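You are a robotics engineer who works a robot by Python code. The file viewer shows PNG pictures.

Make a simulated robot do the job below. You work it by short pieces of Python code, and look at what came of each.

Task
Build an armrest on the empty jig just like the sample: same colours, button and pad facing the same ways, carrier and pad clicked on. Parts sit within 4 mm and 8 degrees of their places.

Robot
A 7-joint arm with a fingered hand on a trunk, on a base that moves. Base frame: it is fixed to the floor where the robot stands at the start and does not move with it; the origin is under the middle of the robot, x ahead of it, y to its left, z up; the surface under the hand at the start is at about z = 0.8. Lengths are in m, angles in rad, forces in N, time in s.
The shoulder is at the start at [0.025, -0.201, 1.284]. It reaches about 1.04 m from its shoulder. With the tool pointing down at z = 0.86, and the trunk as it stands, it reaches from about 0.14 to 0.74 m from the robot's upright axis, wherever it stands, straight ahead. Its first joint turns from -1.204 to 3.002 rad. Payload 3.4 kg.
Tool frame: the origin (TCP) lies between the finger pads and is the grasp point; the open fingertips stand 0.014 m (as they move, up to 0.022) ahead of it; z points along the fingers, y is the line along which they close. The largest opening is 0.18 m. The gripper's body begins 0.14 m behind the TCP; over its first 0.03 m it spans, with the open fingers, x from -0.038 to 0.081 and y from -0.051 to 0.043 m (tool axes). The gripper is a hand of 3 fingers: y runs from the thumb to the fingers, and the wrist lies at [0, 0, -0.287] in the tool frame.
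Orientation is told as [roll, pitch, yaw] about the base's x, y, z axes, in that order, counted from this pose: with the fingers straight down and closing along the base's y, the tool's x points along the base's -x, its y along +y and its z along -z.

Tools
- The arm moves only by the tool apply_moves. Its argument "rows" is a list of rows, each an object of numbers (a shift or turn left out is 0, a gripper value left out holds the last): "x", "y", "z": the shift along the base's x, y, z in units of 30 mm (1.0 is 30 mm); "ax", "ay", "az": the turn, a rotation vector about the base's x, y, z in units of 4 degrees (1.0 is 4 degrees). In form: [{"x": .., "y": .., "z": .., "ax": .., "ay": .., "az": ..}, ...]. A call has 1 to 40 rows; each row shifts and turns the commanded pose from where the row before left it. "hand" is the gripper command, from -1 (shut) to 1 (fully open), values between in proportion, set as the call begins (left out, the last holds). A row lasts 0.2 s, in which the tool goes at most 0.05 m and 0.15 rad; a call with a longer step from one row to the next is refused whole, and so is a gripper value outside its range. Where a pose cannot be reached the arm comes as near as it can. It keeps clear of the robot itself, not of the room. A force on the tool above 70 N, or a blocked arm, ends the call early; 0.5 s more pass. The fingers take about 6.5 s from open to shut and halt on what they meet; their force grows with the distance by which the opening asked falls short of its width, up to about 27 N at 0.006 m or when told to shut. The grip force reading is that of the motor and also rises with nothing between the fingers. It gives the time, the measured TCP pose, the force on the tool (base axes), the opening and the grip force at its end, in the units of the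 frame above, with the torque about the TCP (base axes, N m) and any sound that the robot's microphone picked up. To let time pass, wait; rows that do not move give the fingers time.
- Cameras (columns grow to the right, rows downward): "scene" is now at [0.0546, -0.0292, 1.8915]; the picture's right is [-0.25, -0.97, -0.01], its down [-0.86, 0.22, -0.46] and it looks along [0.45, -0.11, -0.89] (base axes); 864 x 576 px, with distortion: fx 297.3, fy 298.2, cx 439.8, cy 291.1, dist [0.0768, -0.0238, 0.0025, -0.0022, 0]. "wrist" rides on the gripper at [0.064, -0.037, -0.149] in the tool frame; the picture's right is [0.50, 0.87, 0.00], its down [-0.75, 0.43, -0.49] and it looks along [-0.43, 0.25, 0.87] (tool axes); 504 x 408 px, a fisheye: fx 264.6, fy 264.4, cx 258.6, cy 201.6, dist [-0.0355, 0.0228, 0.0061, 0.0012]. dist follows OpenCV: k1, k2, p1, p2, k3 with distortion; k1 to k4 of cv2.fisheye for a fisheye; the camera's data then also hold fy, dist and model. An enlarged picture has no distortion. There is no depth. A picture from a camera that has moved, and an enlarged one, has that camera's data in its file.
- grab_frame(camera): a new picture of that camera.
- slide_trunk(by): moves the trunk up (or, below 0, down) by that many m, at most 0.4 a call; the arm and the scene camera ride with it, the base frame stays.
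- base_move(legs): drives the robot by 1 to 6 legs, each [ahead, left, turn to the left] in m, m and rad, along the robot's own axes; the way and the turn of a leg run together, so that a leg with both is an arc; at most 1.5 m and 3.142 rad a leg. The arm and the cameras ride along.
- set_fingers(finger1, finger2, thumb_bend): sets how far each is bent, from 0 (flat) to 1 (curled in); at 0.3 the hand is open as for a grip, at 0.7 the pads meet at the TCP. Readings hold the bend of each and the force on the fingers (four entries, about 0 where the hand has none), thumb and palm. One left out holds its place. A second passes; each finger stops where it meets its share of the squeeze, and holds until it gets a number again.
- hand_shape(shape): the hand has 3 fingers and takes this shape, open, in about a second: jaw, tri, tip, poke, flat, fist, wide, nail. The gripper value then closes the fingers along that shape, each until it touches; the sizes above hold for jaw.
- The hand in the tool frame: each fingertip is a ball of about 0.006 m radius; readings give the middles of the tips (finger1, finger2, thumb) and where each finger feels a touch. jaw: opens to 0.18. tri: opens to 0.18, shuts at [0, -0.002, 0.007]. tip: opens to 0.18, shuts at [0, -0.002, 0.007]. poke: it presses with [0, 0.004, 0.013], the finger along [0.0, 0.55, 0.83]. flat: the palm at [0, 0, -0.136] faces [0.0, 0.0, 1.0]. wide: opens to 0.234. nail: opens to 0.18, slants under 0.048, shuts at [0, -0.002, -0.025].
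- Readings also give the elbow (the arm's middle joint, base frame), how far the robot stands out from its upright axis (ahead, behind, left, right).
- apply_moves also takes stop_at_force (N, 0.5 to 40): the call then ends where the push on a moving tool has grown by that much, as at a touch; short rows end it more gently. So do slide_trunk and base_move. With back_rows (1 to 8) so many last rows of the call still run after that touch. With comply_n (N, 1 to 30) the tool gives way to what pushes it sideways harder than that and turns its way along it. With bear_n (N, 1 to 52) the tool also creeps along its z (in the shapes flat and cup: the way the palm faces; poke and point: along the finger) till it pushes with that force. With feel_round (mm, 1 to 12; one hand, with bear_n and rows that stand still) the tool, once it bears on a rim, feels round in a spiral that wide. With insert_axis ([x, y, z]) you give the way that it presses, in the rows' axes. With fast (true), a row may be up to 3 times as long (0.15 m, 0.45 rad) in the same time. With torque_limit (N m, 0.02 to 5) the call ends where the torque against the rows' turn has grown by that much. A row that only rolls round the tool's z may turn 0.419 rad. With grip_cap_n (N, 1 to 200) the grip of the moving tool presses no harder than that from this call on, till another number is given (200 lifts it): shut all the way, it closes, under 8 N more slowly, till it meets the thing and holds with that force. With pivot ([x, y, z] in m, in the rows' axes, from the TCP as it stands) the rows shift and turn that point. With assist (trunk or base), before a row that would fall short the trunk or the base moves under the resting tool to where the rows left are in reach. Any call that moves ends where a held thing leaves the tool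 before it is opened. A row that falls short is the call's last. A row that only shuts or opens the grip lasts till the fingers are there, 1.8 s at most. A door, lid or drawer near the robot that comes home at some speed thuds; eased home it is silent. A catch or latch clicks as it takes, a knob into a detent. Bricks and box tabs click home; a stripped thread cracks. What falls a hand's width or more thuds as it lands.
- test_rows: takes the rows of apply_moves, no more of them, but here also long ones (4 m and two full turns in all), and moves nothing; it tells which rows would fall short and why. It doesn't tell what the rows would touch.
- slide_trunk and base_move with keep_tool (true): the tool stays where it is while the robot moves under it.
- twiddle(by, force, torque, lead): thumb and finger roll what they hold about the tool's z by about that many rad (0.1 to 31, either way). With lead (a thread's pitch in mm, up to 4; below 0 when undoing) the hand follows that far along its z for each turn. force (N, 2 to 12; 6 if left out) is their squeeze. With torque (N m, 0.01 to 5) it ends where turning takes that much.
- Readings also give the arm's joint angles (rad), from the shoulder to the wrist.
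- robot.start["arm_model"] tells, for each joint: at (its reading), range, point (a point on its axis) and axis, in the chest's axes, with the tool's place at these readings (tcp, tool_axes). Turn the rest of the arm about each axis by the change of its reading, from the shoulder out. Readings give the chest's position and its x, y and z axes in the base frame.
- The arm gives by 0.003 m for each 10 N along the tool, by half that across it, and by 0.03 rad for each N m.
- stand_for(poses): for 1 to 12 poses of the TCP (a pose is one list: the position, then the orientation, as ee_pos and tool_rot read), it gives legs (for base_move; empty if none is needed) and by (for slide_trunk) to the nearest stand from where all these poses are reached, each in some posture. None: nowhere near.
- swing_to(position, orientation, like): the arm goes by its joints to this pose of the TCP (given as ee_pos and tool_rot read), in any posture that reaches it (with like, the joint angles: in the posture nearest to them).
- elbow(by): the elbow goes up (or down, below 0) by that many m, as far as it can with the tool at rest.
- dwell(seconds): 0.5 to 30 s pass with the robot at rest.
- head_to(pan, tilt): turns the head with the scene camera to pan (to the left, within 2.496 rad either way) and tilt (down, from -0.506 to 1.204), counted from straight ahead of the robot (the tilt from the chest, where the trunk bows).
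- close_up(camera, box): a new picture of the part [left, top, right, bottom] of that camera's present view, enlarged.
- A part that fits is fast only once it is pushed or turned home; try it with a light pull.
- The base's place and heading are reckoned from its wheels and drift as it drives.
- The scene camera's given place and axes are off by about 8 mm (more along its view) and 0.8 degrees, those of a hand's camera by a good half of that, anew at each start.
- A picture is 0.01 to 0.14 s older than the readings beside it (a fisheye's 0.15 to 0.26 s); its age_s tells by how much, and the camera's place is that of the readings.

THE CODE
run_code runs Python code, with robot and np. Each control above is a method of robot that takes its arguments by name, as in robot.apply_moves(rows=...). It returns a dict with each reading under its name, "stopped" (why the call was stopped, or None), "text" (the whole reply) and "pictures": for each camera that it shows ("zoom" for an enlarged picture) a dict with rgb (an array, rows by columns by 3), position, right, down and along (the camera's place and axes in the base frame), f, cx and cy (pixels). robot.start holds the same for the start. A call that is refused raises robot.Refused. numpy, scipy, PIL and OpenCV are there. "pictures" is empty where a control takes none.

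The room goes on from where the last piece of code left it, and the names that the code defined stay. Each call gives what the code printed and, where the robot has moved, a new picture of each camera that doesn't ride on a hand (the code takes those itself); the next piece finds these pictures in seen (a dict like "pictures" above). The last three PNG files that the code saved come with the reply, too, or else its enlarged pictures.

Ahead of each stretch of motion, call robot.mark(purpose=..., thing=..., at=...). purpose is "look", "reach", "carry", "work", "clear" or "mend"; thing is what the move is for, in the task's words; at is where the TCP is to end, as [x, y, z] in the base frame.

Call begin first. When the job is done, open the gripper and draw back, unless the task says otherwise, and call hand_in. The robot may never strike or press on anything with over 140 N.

Request:
begin()

```text
The code runs in /workdir/runs/start0.
time: 0.0
ee_pos: [0.3532, -0.5582, 1.1295]
tool_rot: [0.001, 0.003, -0.001]
wrist_force: [0.3, -0.2, 0.0]
torque: [0.0, -0.01, 0.02]
gripper_width: 0.18
gripper_force: 0.1
shape: jaw
bend: [0.3, 0.3, 0.3]
finger forces: [0.0, 0.0, 0.1, 0.0, 0.0, 0.0]
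fingertips: [[0.0836, 0.0482, 0.0071], [-0.0834, 0.0482, 0.007], [0.0, -0.0961, 0.0074]]
joint angles: [0.777, 1.833, -0.518, 2.054, 1.854, -1.709, -1.225]
elbow: [-0.0115, -0.5777, 1.3641]
trunk travel left (down, up): [-0.39, 0.152]
robot x, y, heading: [0.0028, -0.0028, -0.005]
stands out: [0.444, 0.257, 0.238, 0.662]
chest position: [0.0079, -0.0069, 1.2837]
chest axes: [[0.9998, 0.0001, -0.0192], [0.0, 1.0, 0.0063], [0.0192, -0.0063, 0.9998]]
head pan, tilt: [-0.253, 1.089]
at 0 s; pictures: scene
```

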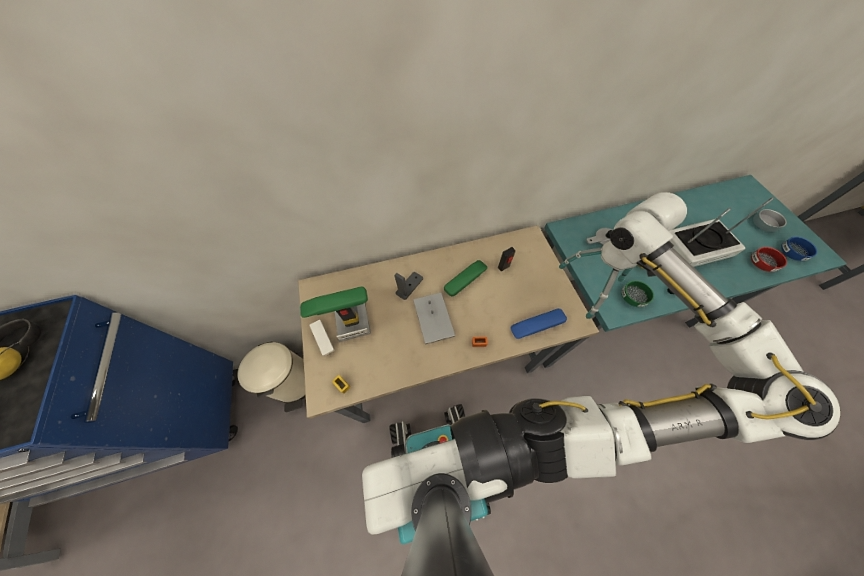

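```python
from PIL import Image
import cv2, json
print(robot.start.keys())
print({k:v for k,v in robot.start.items() if k not in ('pictures','text')})
p=robot.start['pictures']['scene']
print({k:v for k,v in p.items() if k!='rgb'})
def save(p,name): Image.fromarray(np.asarray(p['rgb']).astype(np.uint8)).save(name)
z=robot.close_up(camera='scene',box=[285,220,600,430]); save(z['pictures']['zoom'],'a.png')
print(z['text']); print({k:v for k,v in z['pictures']['zoom'].items() if k!='rgb'}, z['pictures']['zoom']['rgb'].shape)
z1=robot.close_up(camera='scene',box=[290,275,400,360]); save(z1['pictures']['zoom'],'b.png')
z2=robot.close_up(camera='scene',box=[385,260,495,355]); save(z2['pictures']['zoom'],'c.png')
```

```text
dict_keys(['stopped', 'text', 'time', 'ee_pos', 'tool_rot', 'wrist_force', 'torque', 'gripper_width', 'gripper_force', 'shape', 'bend', 'finger forces', 'fingertips', 'joint angles', 'elbow', 'trunk travel left (down, up)', 'robot x, y, heading', 'stands out', 'chest position', 'chest axes', 'head pan, tilt', 'pictures', 'arm_model'])
{'stopped': None, 'time': 0.0, 'ee_pos': [0.3532, -0.5582, 1.1295], 'tool_rot': [0.001, 0.003, -0.001], 'wrist_force': [0.3, -0.2, 0.0], 'torque': [0.0, -0.01, 0.02], 'gripper_width': 0.18, 'gripper_force': 0.1, 'shape': 'jaw', 'bend': [0.3, 0.3, 0.3], 'finger forces': [0.0, 0.0, 0.1, 0.0, 0.0, 0.0], 'fingertips': [[0.0836, 0.0482, 0.0071], [-0.0834, 0.0482, 0.007], [0.0, -0.0961, 0.0074]], 'joint angles': [0.777, 1.833, -0.518, 2.054, 1.854, -1.709, -1.225], 'elbow': [-0.0115, -0.5777, 1.3641], 'trunk travel left (down, up)': [-0.39, 0.152], 'robot x, y, heading': [0.0028, -0.0028, -0.005], 'stands out': [0.444, 0.257, 0.238, 0.662], 'chest position': [0.0079, -0.0069, 1.2837], 'chest axes': [[0.9998, 0.0001, -0.0192], [0.0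, 1.0, 0.0063], [0.0192, -0.0063, 0.9998]], 'head pan, tilt': [-0.253, 1.089], 'arm_model': {'at': [0.77702, 1.8319, -0.51801, 2.0539, 1.85441, -1.7085, -1.22592], 'range': [[-1.15192, 2.96706], [-0.40143, 2.56563], [-2.56563, 2.56563], [0.03491, 2.51327], [-2.86234, 2.86234], [-2.00713, 2.00713], [-3.00197, 3.00197]], 'point': [[0.0185, -0.1179, 0.0013], [0.0185, -0.1928, 0.0018], [-0.0024, -0.3042, 0.0237], [-0.0206, -0.5682, 0.0836], [0.0941, -0.5593, 0.1102], [0.341, -0.5404, 0.1478], [0.3421, -0.5411, 0.0928]], 'axis': [[-0.0001, -1.0, 0.0063], [-0.7122, -0.0044, -0.702], [-0.1814, -0.9649, 0.19], [-0.2366, 0.2304, 0.9439], [0.9295, 0.3365, 0.1509], [0.3378, -0.9411, 0.0179], [0.019, -0.0122, -0.9997]], 'slides': [False, False, False, False, False, False, False], 'tcp': [0.3465, -0.5439, -0.1394], 'tool_axes': [[-0.9998, 0.0, -0.019], [0.0002, 0.9999, -0.0122], [0.019, -0.0122, -0.9997]]}}
{'position': array([ 0.0546, -0.0292,  1.8915]), 'right': array([-0.2504, -0.9681, -0.0058]), 'down': array([-0.8586,  0.2249, -0.4606]), 'along': array([ 0.4472, -0.1103, -0.8876]), 'f': 297.3, 'cx': 439.8, 'cy': 291.1, 'fy': 298.2, 'dist': array([ 0.0768, -0.0238,  0.0025, -0.0022,  0.    ]), 'model': 'radial', 'age_s': 0.04}
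2.79 times; it has an f, cx and cy of its own
{'position': array([ 0.0546, -0.0292,  1.8915]), 'right': array([-0.2504, -0.9681, -0.0058]), 'down': array([-0.8586,  0.2249, -0.4606]), 'along': array([ 0.4472, -0.1103, -0.8876]), 'f': 828.6, 'cx': 423.3, 'cy': 197.0, 'age_s': 0.04} (576, 864, 3)
at 0 s; pictures: a.png, b.png, c.png
```

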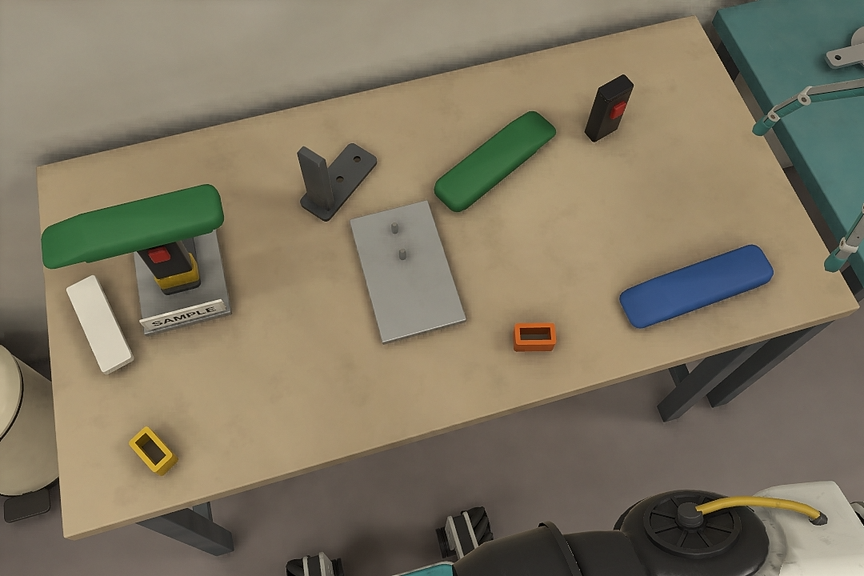

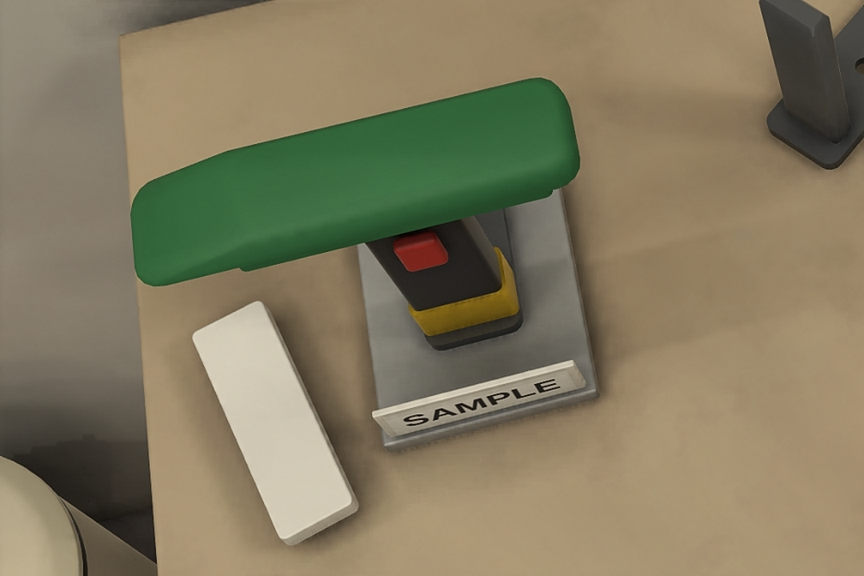

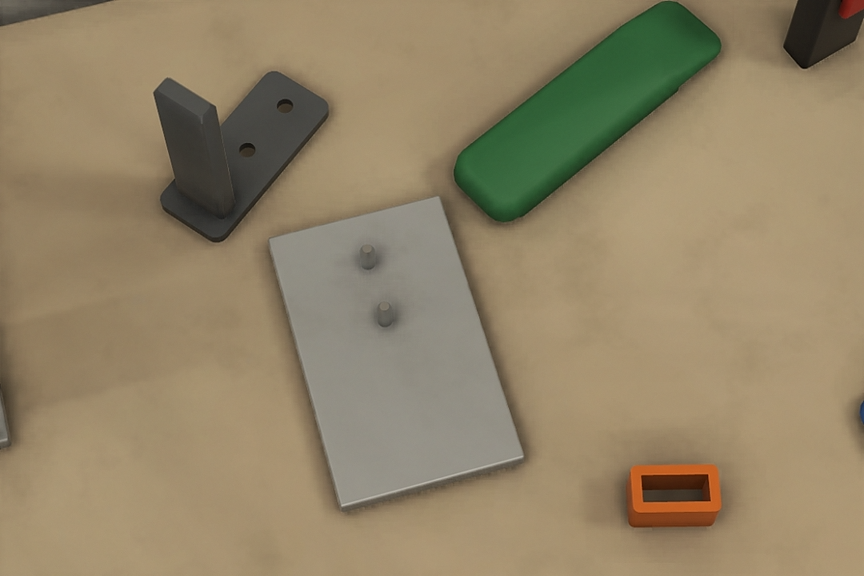

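```python
Z={}
def zoom(name,cx,cy,w=96,cam='scene'):
    h=w*2/3 if cam=='scene' else w*408/504
    z=robot.close_up(camera=cam,box=[cx-w/2,cy-h/2,cx+w/2,cy+h/2]); p=z['pictures']['zoom']; Z[name]=p; save(p,name+'.png'); print(name,z['text'],p['f'],p['cx'],p['cy']); return p
zoom('car',507,260,60)
zoom('pad',466,278,75)
zoom('white',325,335,75)
```

```text
car 14.47 times; it has an f, cx and cy of its own 4301.0 -535.7 736.3
pad 11.53 times; it has an f, cx and cy of its own 3427.8 130.5 438.6
white 11.61 times; it has an f, cx and cy of its own 3452.0 1740.9 -212.4
at 0 s; pictures: car.png, pad.png, white.png
```

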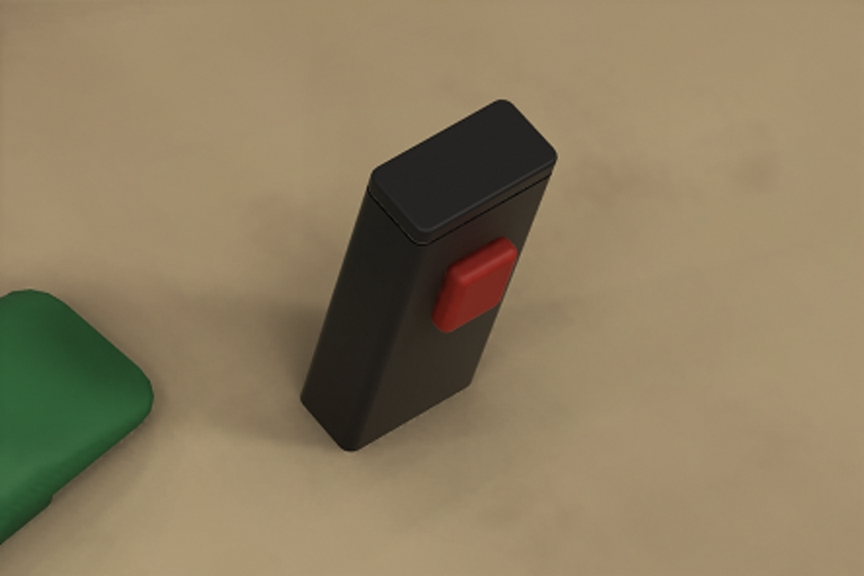

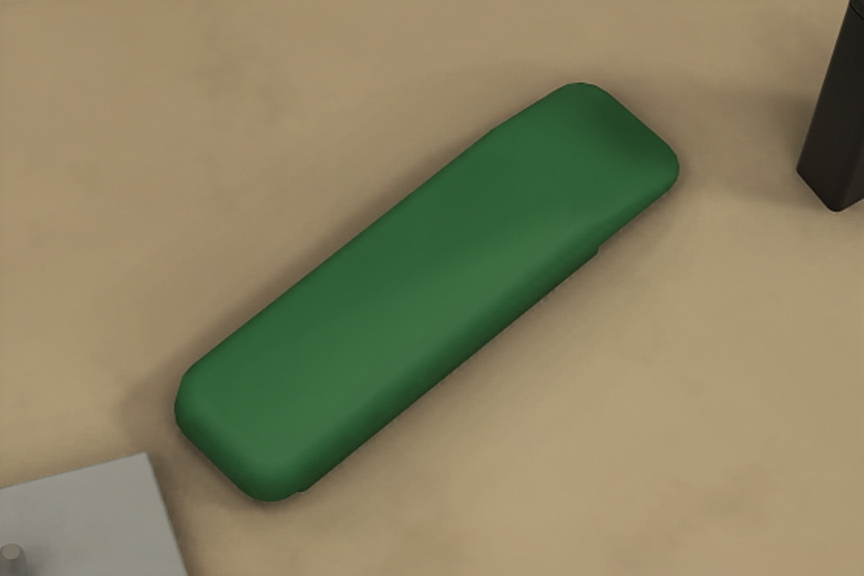

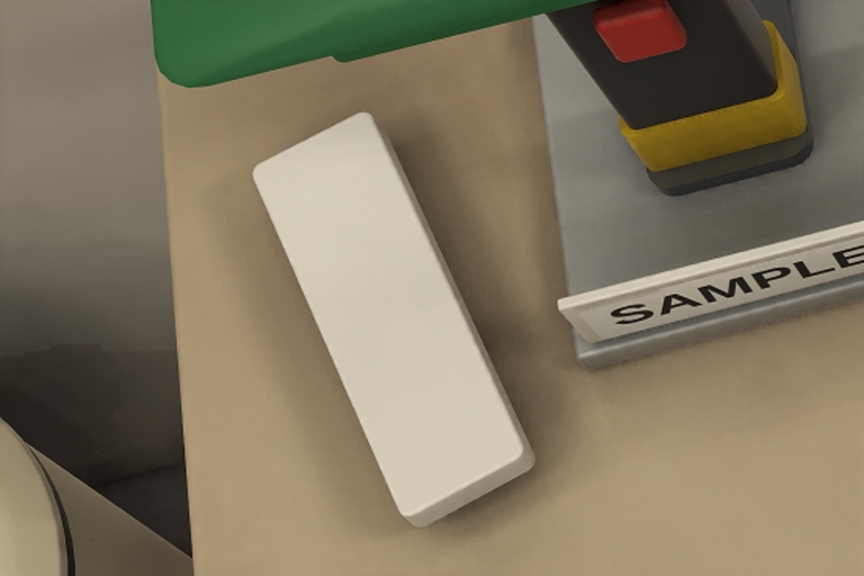

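```python
zoom('yel',341,384,48)
zoom('brk',409,286,54)
zoom('smp',348,317,66)
```

```text
yel 15.82 times; it has an f, cx and cy of its own 4702.4 1964.7 -1148.9
brk 15.82 times; it has an f, cx and cy of its own 4702.4 917.0 368.5
smp 13.18 times; it has an f, cx and cy of its own 3918.6 1626.5 -49.1
at 0 s; pictures: yel.png, brk.png, smp.png
```

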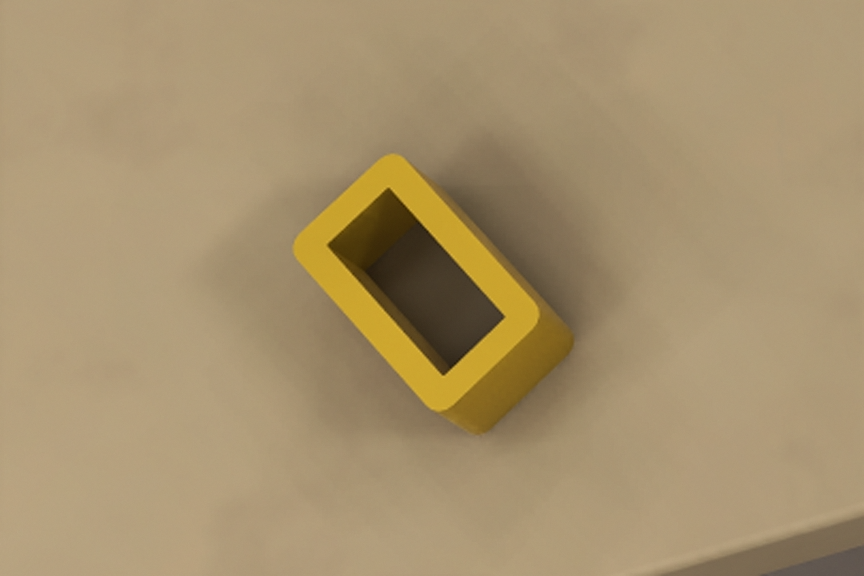

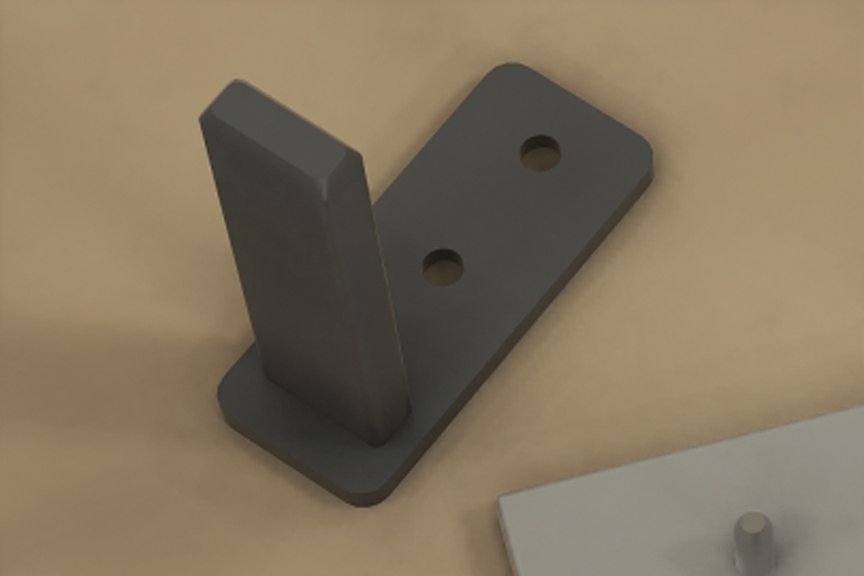

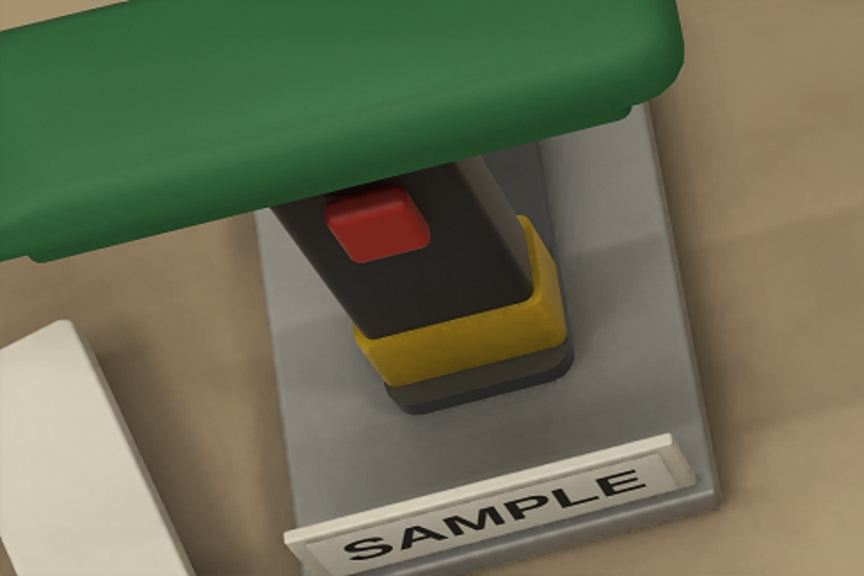

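```python
np.set_printoptions(precision=4,suppress=True,linewidth=160)
Z['a']=z['pictures']['zoom'];Z['b']=z1['pictures']['zoom'];Z['c']=z2['pictures']['zoom']
def ray(p,u,v):
    fy=p.get('fy',p['f'])
    if 'dist' in p and p.get('model')=='radial':
        K=np.array([[p['f'],0,p['cx']],[0,fy,p['cy']],[0,0,1]])
        x,y=cv2.undistortPoints(np.array([[[u,v]]],float),K,np.array(p['dist']))[0,0]
    elif 'dist' in p:
        K=np.array([[p['f'],0,p['cx']],[0,fy,p['cy']],[0,0,1]])
        x,y=cv2.fisheye.undistortPoints(np.array([[[u,v]]],float),K,np.array(p['dist']).reshape(4,1))[0,0]
    else:
        x=(u-p['cx'])/p['f'];y=(v-p['cy'])/fy
    d=x*np.array(p['right'])+y*np.array(p['down'])+np.array(p['along'])
    return np.array(p['position']),d/np.linalg.norm(d)
def onz(p,u,v,z):
    o,d=ray(p,u,v); return o+d*(z-o[2])/d[2]
T=0.8
print('table',[onz(Z['a'],*q,T) for q in [(38,167),(696,15),(858,308),(65,537)]])
print('jig',[onz(Z['c'],*q,T+.01) for q in [(269,239),(439,196),(523,456),(340,506)]])
print('pins',[onz(Z['c'],*q,T+.01) for q in [(368,262),(385,320)]])
print('sjig',[onz(Z['b'],*q,T+.01) for q in [(386,443),(598,391)]])
print('holes',[onz(Z['brk'],*q,T+.008) for q in [(540,152),(442,267)]])
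print('brk post base',[onz(Z['brk'],*q,T+.008) for q in [(265,377),(378,447),(411,412)]])
for h in (0.1,0.12,0.14):print('brk post top',h,[onz(Z['brk'],*q,T+h) for q in [(200,120),(325,197),(362,155)]])
print('car base',[onz(Z['car'],*q,T) for q in [(300,402),(349,455),(472,386)]])
for h in (0.09,0.1,0.12):print('car top',h,[onz(Z['car'],*q,T+h) for q in [(367,175),(420,237),(560,157),(503,96)]])
print('yel base',[onz(Z['yel'],*q,T) for q in [(480,440),(578,343)]])
for h in (0.02,0.03,0.04):print('yel top',h,[onz(Z['yel'],*q,T+h) for q in [(439,417),(545,313),(393,148),(288,247)]])
print('yel in',[onz(Z['yel'],*q,T+.03) for q in [(443,375),(505,317),(388,188),(328,245)]])
print('pad',[onz(Z['pad'],*q,T+.02) for q in [(165,400),(270,510),(690,170),(580,72)]])
```

```text
table [array([0.8023, 0.3878, 0.8   ]), array([ 0.8208, -0.6914,  0.8   ]), array([ 0.2848, -0.7032,  0.8   ]), array([0.2611, 0.3779, 0.8   ])]
jig [array([ 0.5905, -0.051 ,  0.81  ]), array([ 0.5929, -0.1681,  0.81  ]), array([ 0.4033, -0.1727,  0.81  ]), array([ 0.4007, -0.0549,  0.81  ])]
pins [array([ 0.5575, -0.1105,  0.81  ]), array([ 0.5145, -0.1115,  0.81  ])]
sjig [array([0.4941, 0.254 , 0.81  ]), array([0.4946, 0.1359, 0.81  ])]
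holes [array([ 0.6887, -0.0831,  0.808 ]), array([ 0.6612, -0.0507,  0.808 ])]
brk post base [array([0.641 , 0.0005, 0.808 ]), array([ 0.6136, -0.0238,  0.808 ]), array([ 0.6214, -0.0341,  0.808 ])]
brk post top 0.1 [array([0.6648, 0.    , 0.9   ]), array([ 0.6358, -0.0254,  0.9   ]), array([ 0.6451, -0.0364,  0.9   ])]
brk post top 0.12 [array([ 0.6525, -0.0006,  0.92  ]), array([ 0.6241, -0.0254,  0.92  ]), array([ 0.6332, -0.0362,  0.92  ])]
brk post top 0.14 [array([ 0.6402, -0.0011,  0.94  ]), array([ 0.6124, -0.0255,  0.94  ]), array([ 0.6213, -0.0361,  0.94  ])]
car base [array([ 0.65  , -0.4334,  0.8   ]), array([ 0.629 , -0.4412,  0.8   ]), array([ 0.6423, -0.4848,  0.8   ])]
car top 0.09 [array([ 0.6669, -0.4435,  0.89  ]), array([ 0.6435, -0.4506,  0.89  ]), array([ 0.6589, -0.4981,  0.89  ]), array([ 0.6827, -0.4901,  0.89  ])]
car top 0.1 [array([ 0.6608, -0.4394,  0.9   ]), array([ 0.6376, -0.4464,  0.9   ]), array([ 0.6529, -0.4934,  0.9   ]), array([ 0.6764, -0.4855,  0.9   ])]
car top 0.12 [array([ 0.6486, -0.4311,  0.92  ]), array([ 0.6259, -0.438 ,  0.92  ]), array([ 0.6408, -0.4841,  0.92  ]), array([ 0.6639, -0.4763,  0.92  ])]
yel base [array([0.3021, 0.2552, 0.8   ]), array([0.3176, 0.2315, 0.8   ])]
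yel top 0.02 [array([0.3047, 0.2582, 0.82  ]), array([0.321 , 0.2331, 0.82  ]), array([0.3658, 0.2621, 0.82  ]), array([0.3498, 0.287 , 0.82  ])]
yel top 0.03 [array([0.3024, 0.2555, 0.83  ]), array([0.3185, 0.2306, 0.83  ]), array([0.3629, 0.2594, 0.83  ]), array([0.347, 0.284, 0.83 ])]
yel top 0.04 [array([0.3   , 0.2528, 0.84  ]), array([0.3161, 0.2282, 0.84  ]), array([0.36  , 0.2566, 0.84  ]), array([0.3443, 0.2811, 0.84  ])]
yel in [array([0.311 , 0.2537, 0.83  ]), array([0.3199, 0.2392, 0.83  ]), array([0.3543, 0.2613, 0.83  ]), array([0.3452, 0.2754, 0.83  ])]
pad [array([ 0.6063, -0.178 ,  0.82  ]), array([ 0.555 , -0.2023,  0.82  ]), array([ 0.6499, -0.3886,  0.82  ]), array([ 0.701 , -0.3629,  0.82  ])]
at 0 s; pictures: none, as the robot has not moved
```

```python
w=robot.grab_frame(camera='wrist'); W0=w['pictures']['wrist']; save(W0,'w0.png'); print({k:v for k,v in W0.items() if k!='rgb'})
zoom('hand',600,270,150)
zoom('blue',538,323,75)
```

```text
{'position': array([ 0.2863, -0.5953,  1.2786]), 'right': array([-0.4999,  0.8661,  0.001 ]), 'down': array([0.7549, 0.4352, 0.4907]), 'along': array([ 0.4245,  0.246 , -0.8714]), 'f': 264.6, 'cx': 258.6, 'cy': 201.6, 'fy': 264.4, 'dist': array([-0.0355,  0.0228,  0.0061,  0.0012]), 'model': 'fisheye', 'age_s': 0.231}
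hand 5.82 times; it has an f, cx and cy of its own 1728.8 -477.1 409.8
blue 11.59 times; it has an f, cx and cy of its own 3446.4 -695.2 -77.1
at 0 s; pictures: w0.png, hand.png, blue.png
```

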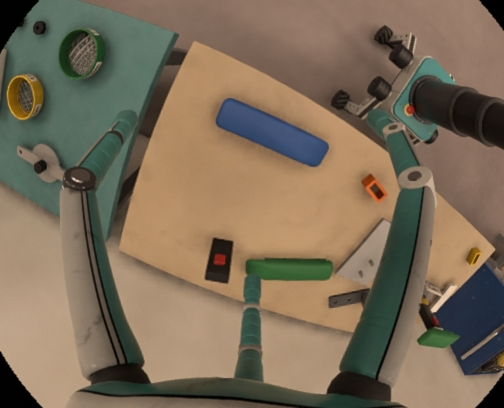

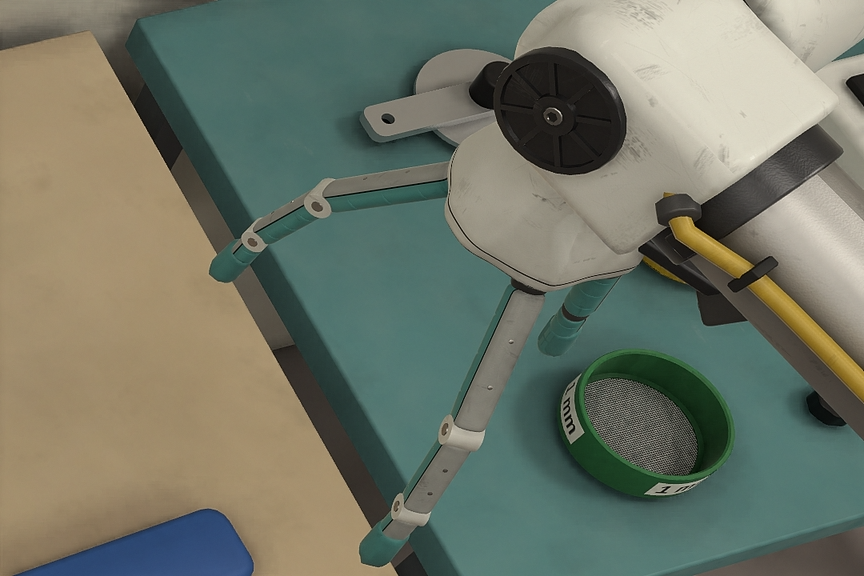

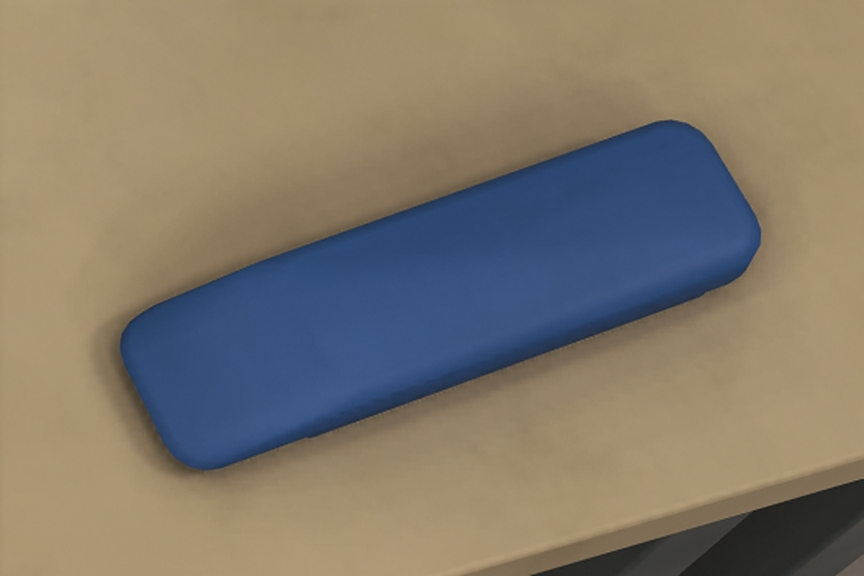

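```python
zoom('w_car',222,260,70,'wrist')
zoom('w_pad',290,270,110,'wrist')
zoom('w_smp',435,315,80,'wrist')
```

```text
w_car 6.71 times; it has an f, cx and cy of its own 1775.0 514.4 -161.4
w_pad 4.13 times; it has an f, cx and cy of its own 1091.7 104.4 -58.7
w_smp 2.82 times; it has an f, cx and cy of its own 747.1 -444.5 -199.9
at 0 s; pictures: w_car.png, w_pad.png, w_smp.png
```

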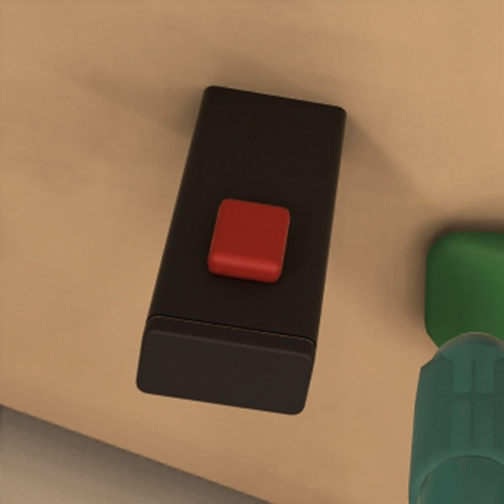

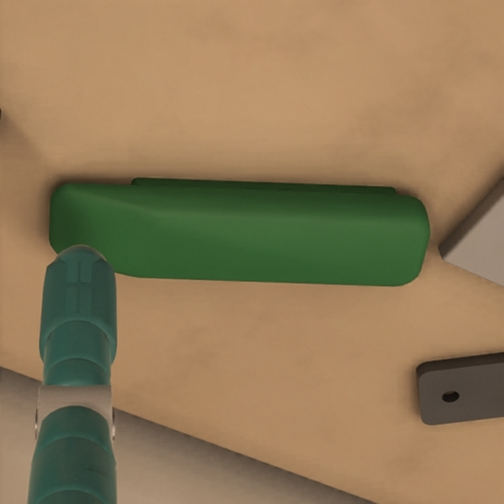

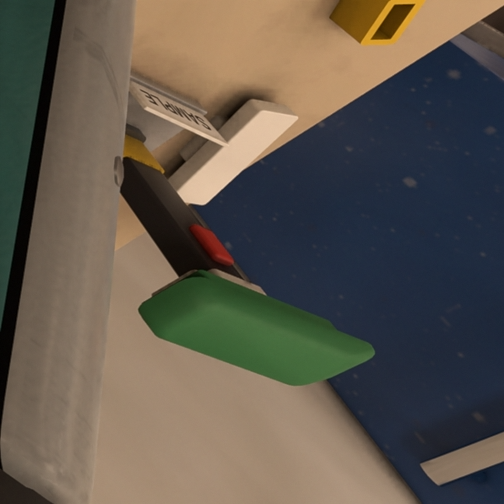

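```python
zoom('w_jig',362,268,110,'wrist')
zoom('w_org',372,190,60,'wrist')
zoom('w_tab',200,150,290,'wrist')
```

```text
w_jig 3.40 times; it has an f, cx and cy of its own 898.5 -167.0 -21.0
w_org 6.67 times; it has an f, cx and cy of its own 1765.7 -578.7 339.5
w_tab 1.18 times; it has an f, cx and cy of its own 311.9 377.9 357.6
at 0 s; pictures: w_jig.png, w_org.png, w_tab.png
```

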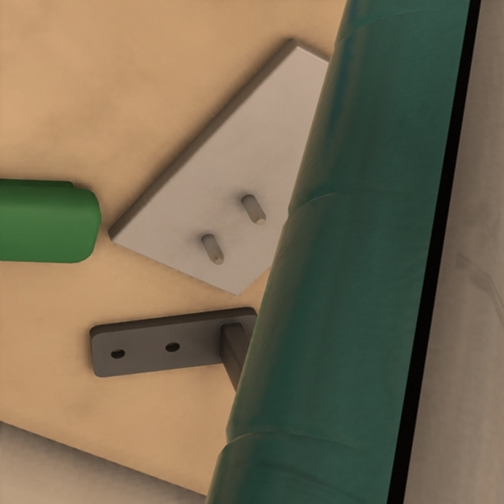

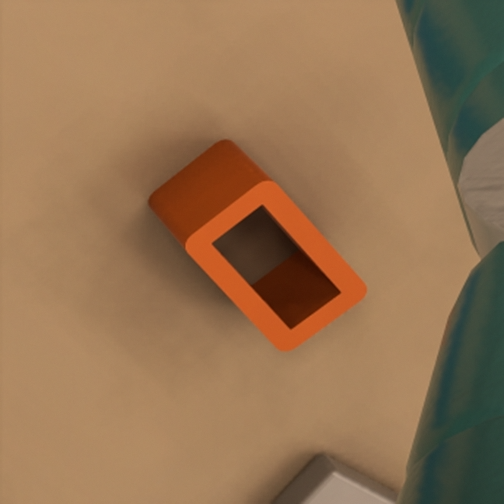

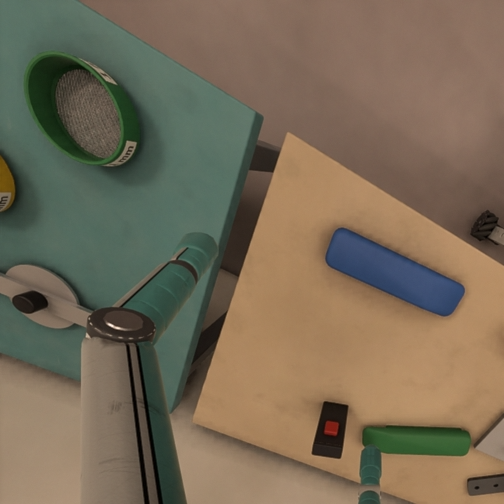

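```python
zoom('w_smp2',438,333,46,'wrist')
zoom('w_wh',440,297,42,'wrist')
zoom('smp2',335,305,84)
for n in ('w_smp2','w_wh'):
    im=Image.open(n+'.png'); im.resize((im.width*2,im.height*2),Image.LANCZOS).rotate(180).save(n+'_r.png')
save(Z['smp2'],'smp2.png')
```

```text
w_smp2 4.65 times; it has an f, cx and cy of its own 1229.1 -905.1 -597.5
w_wh 5.65 times; it has an f, cx and cy of its own 1495.3 -1091.3 -458.2
smp2 10.39 times; it has an f, cx and cy of its own 3089.1 1504.0 145.3
at 0 s; pictures: w_smp2_r.png, w_wh_r.png, smp2.png
```

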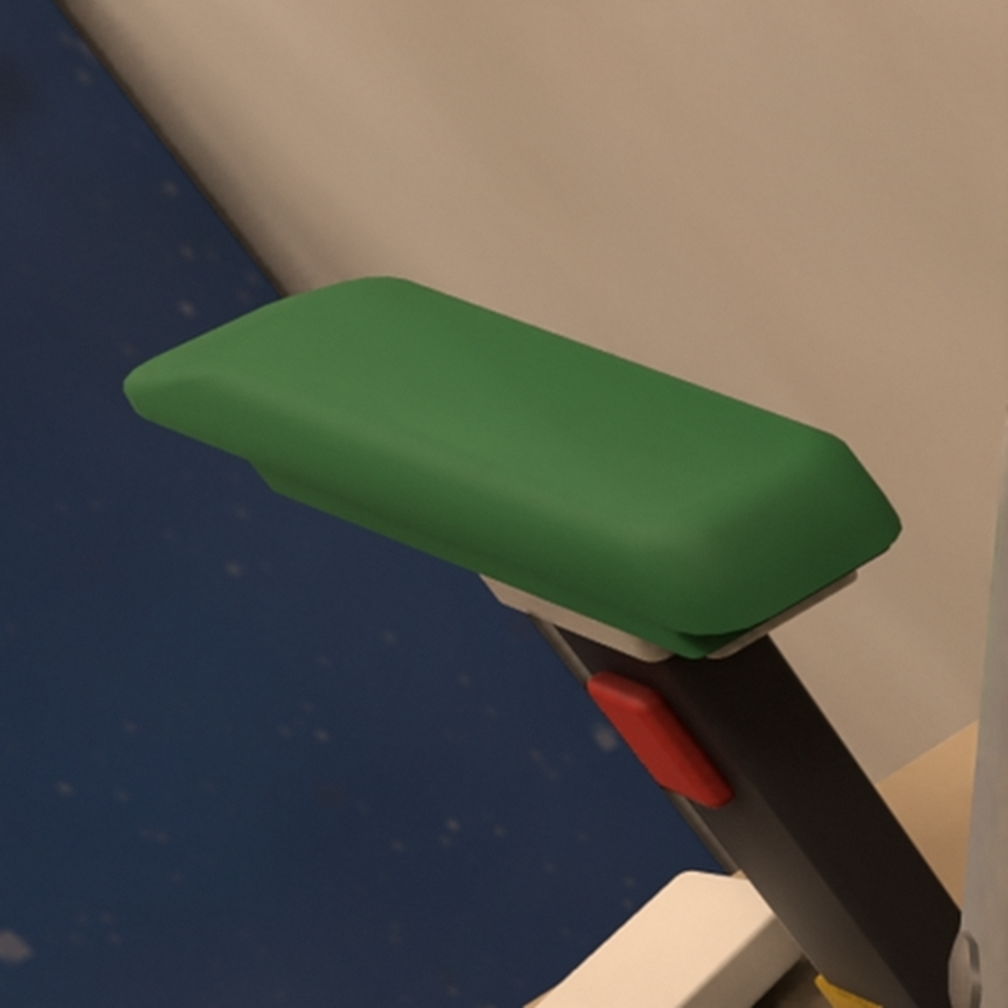

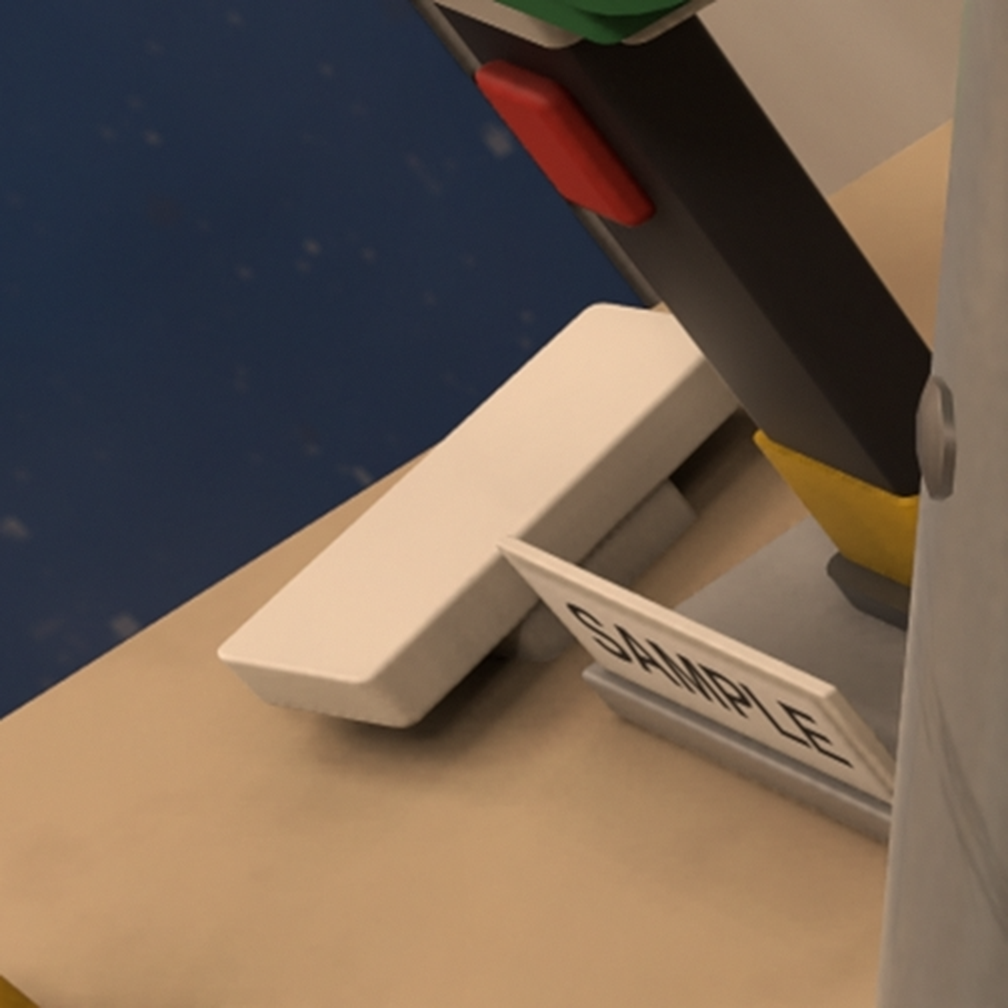

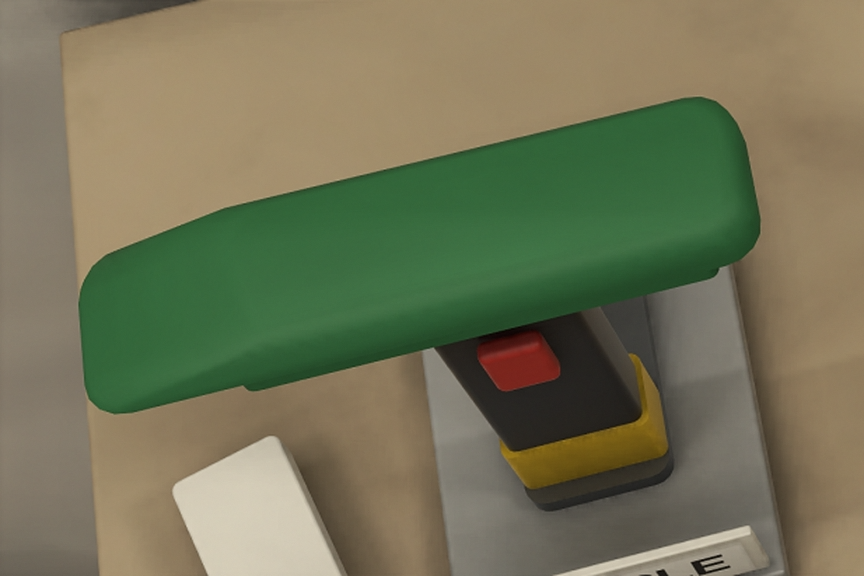

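```python
zoom('org',480,342,54)
zoom('jig',435,318,81)
zoom('w_yel',474,256,40,'wrist')
```

```text
org 15.82 times; it has an f, cx and cy of its own 4702.4 -201.7 -510.2
jig 10.69 times; it has an f, cx and cy of its own 3177.3 482.5 2.5
w_yel 5.17 times; it has an f, cx and cy of its own 1368.3 -1279.2 -140.8
at 0 s; pictures: org.png, jig.png, w_yel.png
```

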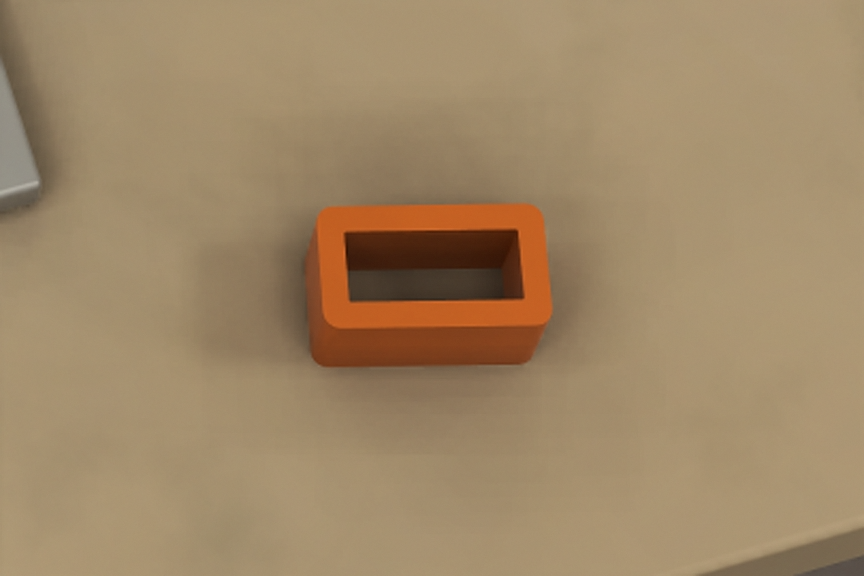

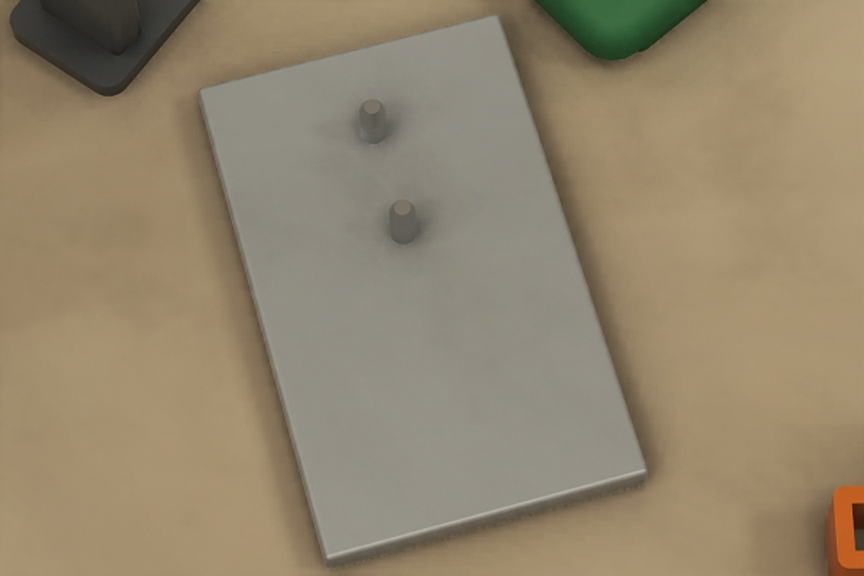

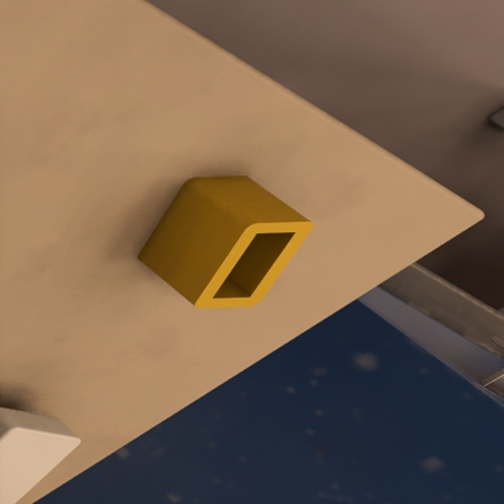

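```python
zoom('w_pins',356,270,50,'wrist')
zoom('w_holes',348,298,50,'wrist')
zoom('pins',431,306,54)
```

```text
w_pins 7.11 times; it has an f, cx and cy of its own 1880.1 -510.7 -284.9
w_holes 7.11 times; it has an f, cx and cy of its own 1880.1 -463.1 -517.3
pins 15.82 times; it has an f, cx and cy of its own 4702.4 570.8 53.0
at 0 s; pictures: w_pins.png, w_holes.png, pins.png
```

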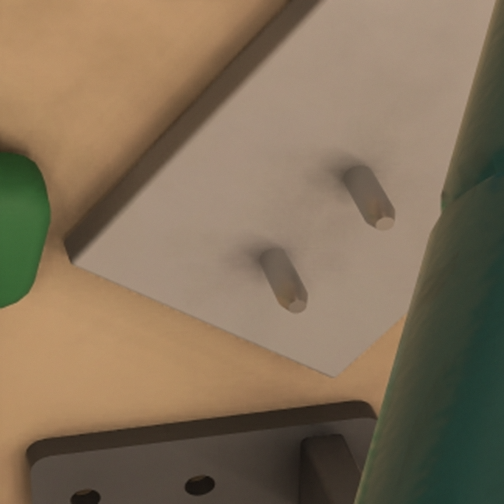

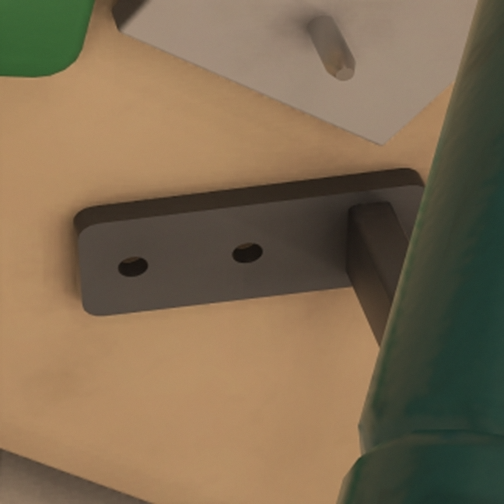

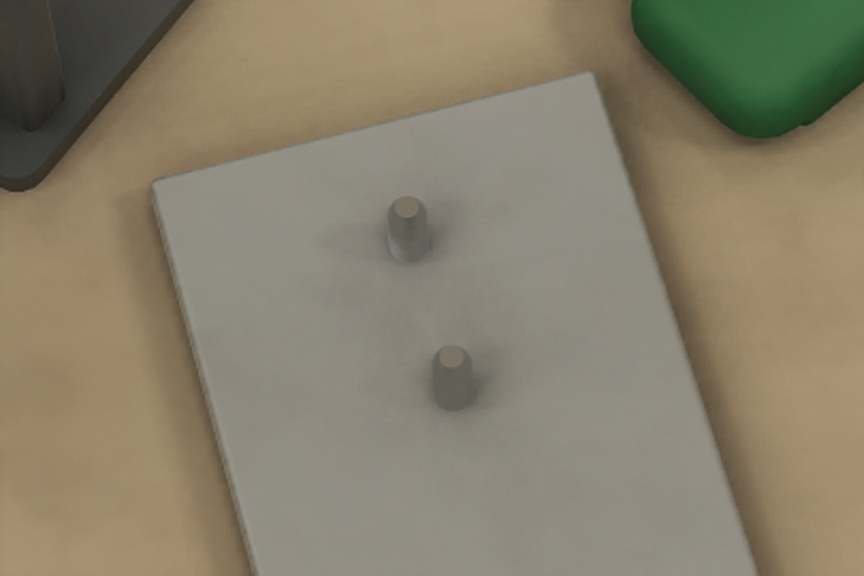

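```python
from scipy.spatial.transform import Rotation as Rot
from scipy.optimize import least_squares
R0=np.diag([-1.,1,-1])
def toolR(rpy): return Rot.from_euler('xyz',rpy).as_matrix()@R0
CAL={'scene':np.zeros(6),'wrist':np.zeros(6)}
def camname(p):
    return p.get('cam') or ('scene' if p['rgb'].shape[1]==864 else 'wrist')
def campose(p,cal=None):
    c=(cal or CAL)[camname(p)]
    R=np.array([p['right'],p['down'],p['along']],float).T
    U,_,Vt=np.linalg.svd(R);R=U@Vt
    return np.array(p['position'])+R@c[3:], R@Rot.from_rotvec(c[:3]).as_matrix()
def proj(p,X,cal=None):
    o,R=campose(p,cal); Xc=(np.atleast_2d(X)-o)@R
    fy=p.get('fy',p['f'])
    if p.get('model')=='fisheye':
        r=np.hypot(Xc[:,0],Xc[:,1]);th=np.arctan2(r,Xc[:,2]);k=p['dist']
        td=th*(1+k[0]*th**2+k[1]*th**4+k[2]*th**6+k[3]*th**8);x=Xc[:,0]/r*td;y=Xc[:,1]/r*td
    else:
        x=Xc[:,0]/Xc[:,2];y=Xc[:,1]/Xc[:,2]
        if p.get('model')=='radial':
            k1,k2,p1,p2,k3=p['dist'];r2=x*x+y*y;s=1+k1*r2+k2*r2**2+k3*r2**3
            x,y=x*s+2*p1*x*y+p2*(r2+2*x*x),y*s+p1*(r2+2*y*y)+2*p2*x*y
    return np.c_[x*p['f']+p['cx'],y*fy+p['cy']]
def ray(p,u,v):
    fy=p.get('fy',p['f']);K=np.array([[p['f'],0,p['cx']],[0,fy,p['cy']],[0,0,1]])
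    if p.get('model')=='radial': x,y=cv2.undistortPoints(np.array([[[u,v]]],float),K,np.array(p['dist']))[0,0]
    elif p.get('model')=='fisheye': x,y=cv2.fisheye.undistortPoints(np.array([[[u,v]]],float),K,np.array(p['dist']).reshape(4,1))[0,0]
    else: x=(u-p['cx'])/p['f'];y=(v-p['cy'])/fy
    o,R=campose(p);d=R@np.array([x,y,1]);return o,d/np.linalg.norm(d)
def tri(obs):
    A=np.zeros((3,3));b=np.zeros(3)
    for n,u,v in obs:
        o,d=ray(Z[n],u,v);M=np.eye(3)-np.outer(d,d);A+=M;b+=M@o
    X=np.linalg.solve(A,b)
    return X
OBS={
'o1':[('org',345,232),('w_org',290,329)],
'o2':[('org',517.5,229.5),('w_org',211.5,243)],
'o3':[('org',524,298),('w_org',263,204.5)],
'o4':[('org',350,301.5),('w_org',341.5,293)],
'y1':[('yel',443,375),('w_yel',295.5,232.5)],
'y2':[('yel',505,317),('w_yel',256,233.5)],
'y3':[('yel',388,188),('w_yel',212.5,298)],
'y4':[('yel',328,245),('w_yel',251,297)],
'pinF':[('pins',406.5,207),('w_pins',296,305)],
'pinN':[('pins',451.5,356.5),('w_pins',385,223)],
'holeF':[('brk',540,152.5),('w_holes',133,266.5)],
'holeN':[('brk',442.5,267),('w_holes',247.5,252.5)],
'jFR':[('pins',592,71),('w_pins',72,263)],
'jFL':[('pins',153,181),('w_pins',335,377)],
'jNR':[('jig',646,470),('w_jig',297,45)],
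'tNL':[('a',65,537),('w_yel',485,215)],
'tNR':[('a',858,308),('w_tab',289,132)],
'tFR':[('hand',91,31),('w_tab',194,422)],
'signL':[('smp',285,534),('w_wh',(1007-499)/2,(1007-541)/2)],
'signR':[('smp',671,435),('w_wh',(1007-831)/2,(1007-690)/2)],
}
LEV=[['o1','o2','o3','o4','y1','y2','y3','y4'],['jFR','jFL','jNR'],['tNL','tNR','tFR'],['pinF','pinN'],['holeF','holeN'],['signL','signR']]
s=robot.start
tips0=np.array(s['ee_pos'])+np.array(s['fingertips'])@toolR(s['tool_rot']).T
print(proj(Z['hand'],tips0), proj(W0,tips0))
KNOWN=[]
def ba(verbose=True):
    names=list(OBS); X0=np.array([tri(OBS[n]) for n in names])
    def res(x):
        cal={'scene':x[:6],'wrist':x[6:12]};X=dict(zip(names,x[12:].reshape(-1,3)));r=[]
        r+=list(x[:3]/np.radians(.5))+list(x[3:6]/[.005,.005,.008])+list(x[6:9]/np.radians(.3))+list(x[9:12]/[.003,.003,.004])
        for n in names:
            for im,u,v in OBS[n]: r+=list((proj(Z[im],X[n],cal)[0]-[u,v])/1.2)
        for L in LEV:
            zz=np.array([X[n][2] for n in L]);r+=list((zz-zz.mean())/0.0004)
        for im,u,v,P,sg in KNOWN: r+=list((proj(Z[im],P,cal)[0]-[u,v])/sg)
        return np.array(r)
    sol=least_squares(res,np.r_[CAL['scene'],CAL['wrist'],X0.ravel()],x_scale=0.001)
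    x=sol.x;CAL['scene']=x[:6].copy();CAL['wrist']=x[6:12].copy()
    sd=np.sqrt(np.diag(np.linalg.inv(sol.jac.T@sol.jac)))
    P=dict(zip(names,x[12:].reshape(-1,3)))
    if verbose:
        print('cost',sol.cost,len(sol.fun)-len(x));print(CAL,sd[:12])
        for i,n in enumerate(names): print(n,P[n],sd[12+3*i:15+3*i],[np.round(proj(Z[im],P[n])[0]-[u,v],1).tolist() for im,u,v in OBS[n]])
    return P
P=ba()
print(proj(Z['hand'],tips0), proj(W0,tips0))
```

```text
[[387.7811 537.3777]
 [236.7482 253.67  ]
 [567.2811 326.9387]] [[386.1598 121.0302]
 [256.8817 286.6144]
 [128.1615 121.3719]]
cost 7.120050309524567 40
{'scene': array([ 0.0058,  0.0054, -0.0028, -0.0006, -0.0009,  0.0011]), 'wrist': array([ 0.0017,  0.0014, -0.0001,  0.0001, -0.0004, -0.0003])} [0.0037 0.0039 0.004  0.0044 0.004  0.0068 0.0034 0.0028 0.0037 0.0029 0.0028 0.0037]
o1 [ 0.3754 -0.2457  0.8225] [0.0038 0.0039 0.0062] [[0.2, -0.3], [0.4, 0.1]]
o2 [ 0.3657 -0.2855  0.8226] [0.0037 0.0036 0.0062] [[0.1, -0.0], [0.1, 0.2]]
o3 [ 0.3492 -0.2815  0.8227] [0.0037 0.0036 0.0062] [[-0.1, 0.4], [-0.4, 0.1]]
o4 [ 0.3588 -0.2416  0.8227] [0.0038 0.0039 0.0062] [[-0.2, -0.3], [0.0, -0.5]]
y1 [0.3182 0.2477 0.8227] [0.0047 0.0078 0.0062] [[-0.1, -0.2], [0.1, -0.5]]
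y2 [0.3273 0.2332 0.8225] [0.0047 0.0077 0.0062] [[-0.0, -0.6], [0.8, -0.7]]
y3 [0.3619 0.2554 0.8226] [0.0049 0.0079 0.0062] [[-0.0, -0.2], [0.3, -0.3]]
y4 [0.3525 0.2695 0.8228] [0.0049 0.0081 0.0062] [[-0.2, 0.1], [-0.5, -0.5]]
pinF [ 0.5668 -0.1187  0.8254] [0.0049 0.0049 0.0063] [[0.3, -0.1], [0.4, 0.4]]
pinN [ 0.5238 -0.1196  0.8257] [0.0046 0.0049 0.0062] [[-0.3, 0.3], [-0.5, -0.1]]
holeF [ 0.7009 -0.0914  0.7997] [0.0059 0.0054 0.0066] [[0.0, -0.4], [0.3, -0.4]]
holeN [ 0.673  -0.0588  0.7997] [0.0058 0.0056 0.0066] [[-0.0, -0.3], [0.2, -0.4]]
jFR [ 0.6038 -0.1766  0.8031] [0.0051 0.0047 0.0065] [[0.2, -0.4], [0.5, -0.1]]
jFL [ 0.6009 -0.0589  0.8033] [0.0053 0.0055 0.0065] [[-0.2, 0.2], [-0.4, -0.2]]
jNR [ 0.4116 -0.1819  0.8032] [0.004  0.0043 0.0065] [[0.3, 0.6], [-0.4, 1.2]]
tNL [0.2685 0.3722 0.7921] [0.0052 0.0094 0.0067] [[-0.1, -0.4], [0.1, -0.1]]
tNR [ 0.2933 -0.7201  0.7921] [0.0038 0.0039 0.0067] [[0.6, -0.1], [0.3, 0.3]]
tFR [ 0.8367 -0.7071  0.7921] [0.0072 0.0048 0.0067] [[-0.5, 0.3], [-1.1, -0.2]]
signL [0.5068 0.2441 0.8383] [0.0053 0.0079 0.0062] [[0.3, 1.4], [-1.1, 2.0]]
signR [0.5094 0.1348 0.8383] [0.0051 0.0069 0.0062] [[0.0, 0.2], [-0.2, 0.2]]
[[378.6009 551.53  ]
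 [227.9882 267.5943]
 [557.0572 341.7843]] [[385.5108 122.1305]
 [256.4212 287.3329]
 [127.8986 122.433 ]]
at 0 s; pictures: none, as the robot has not moved
```

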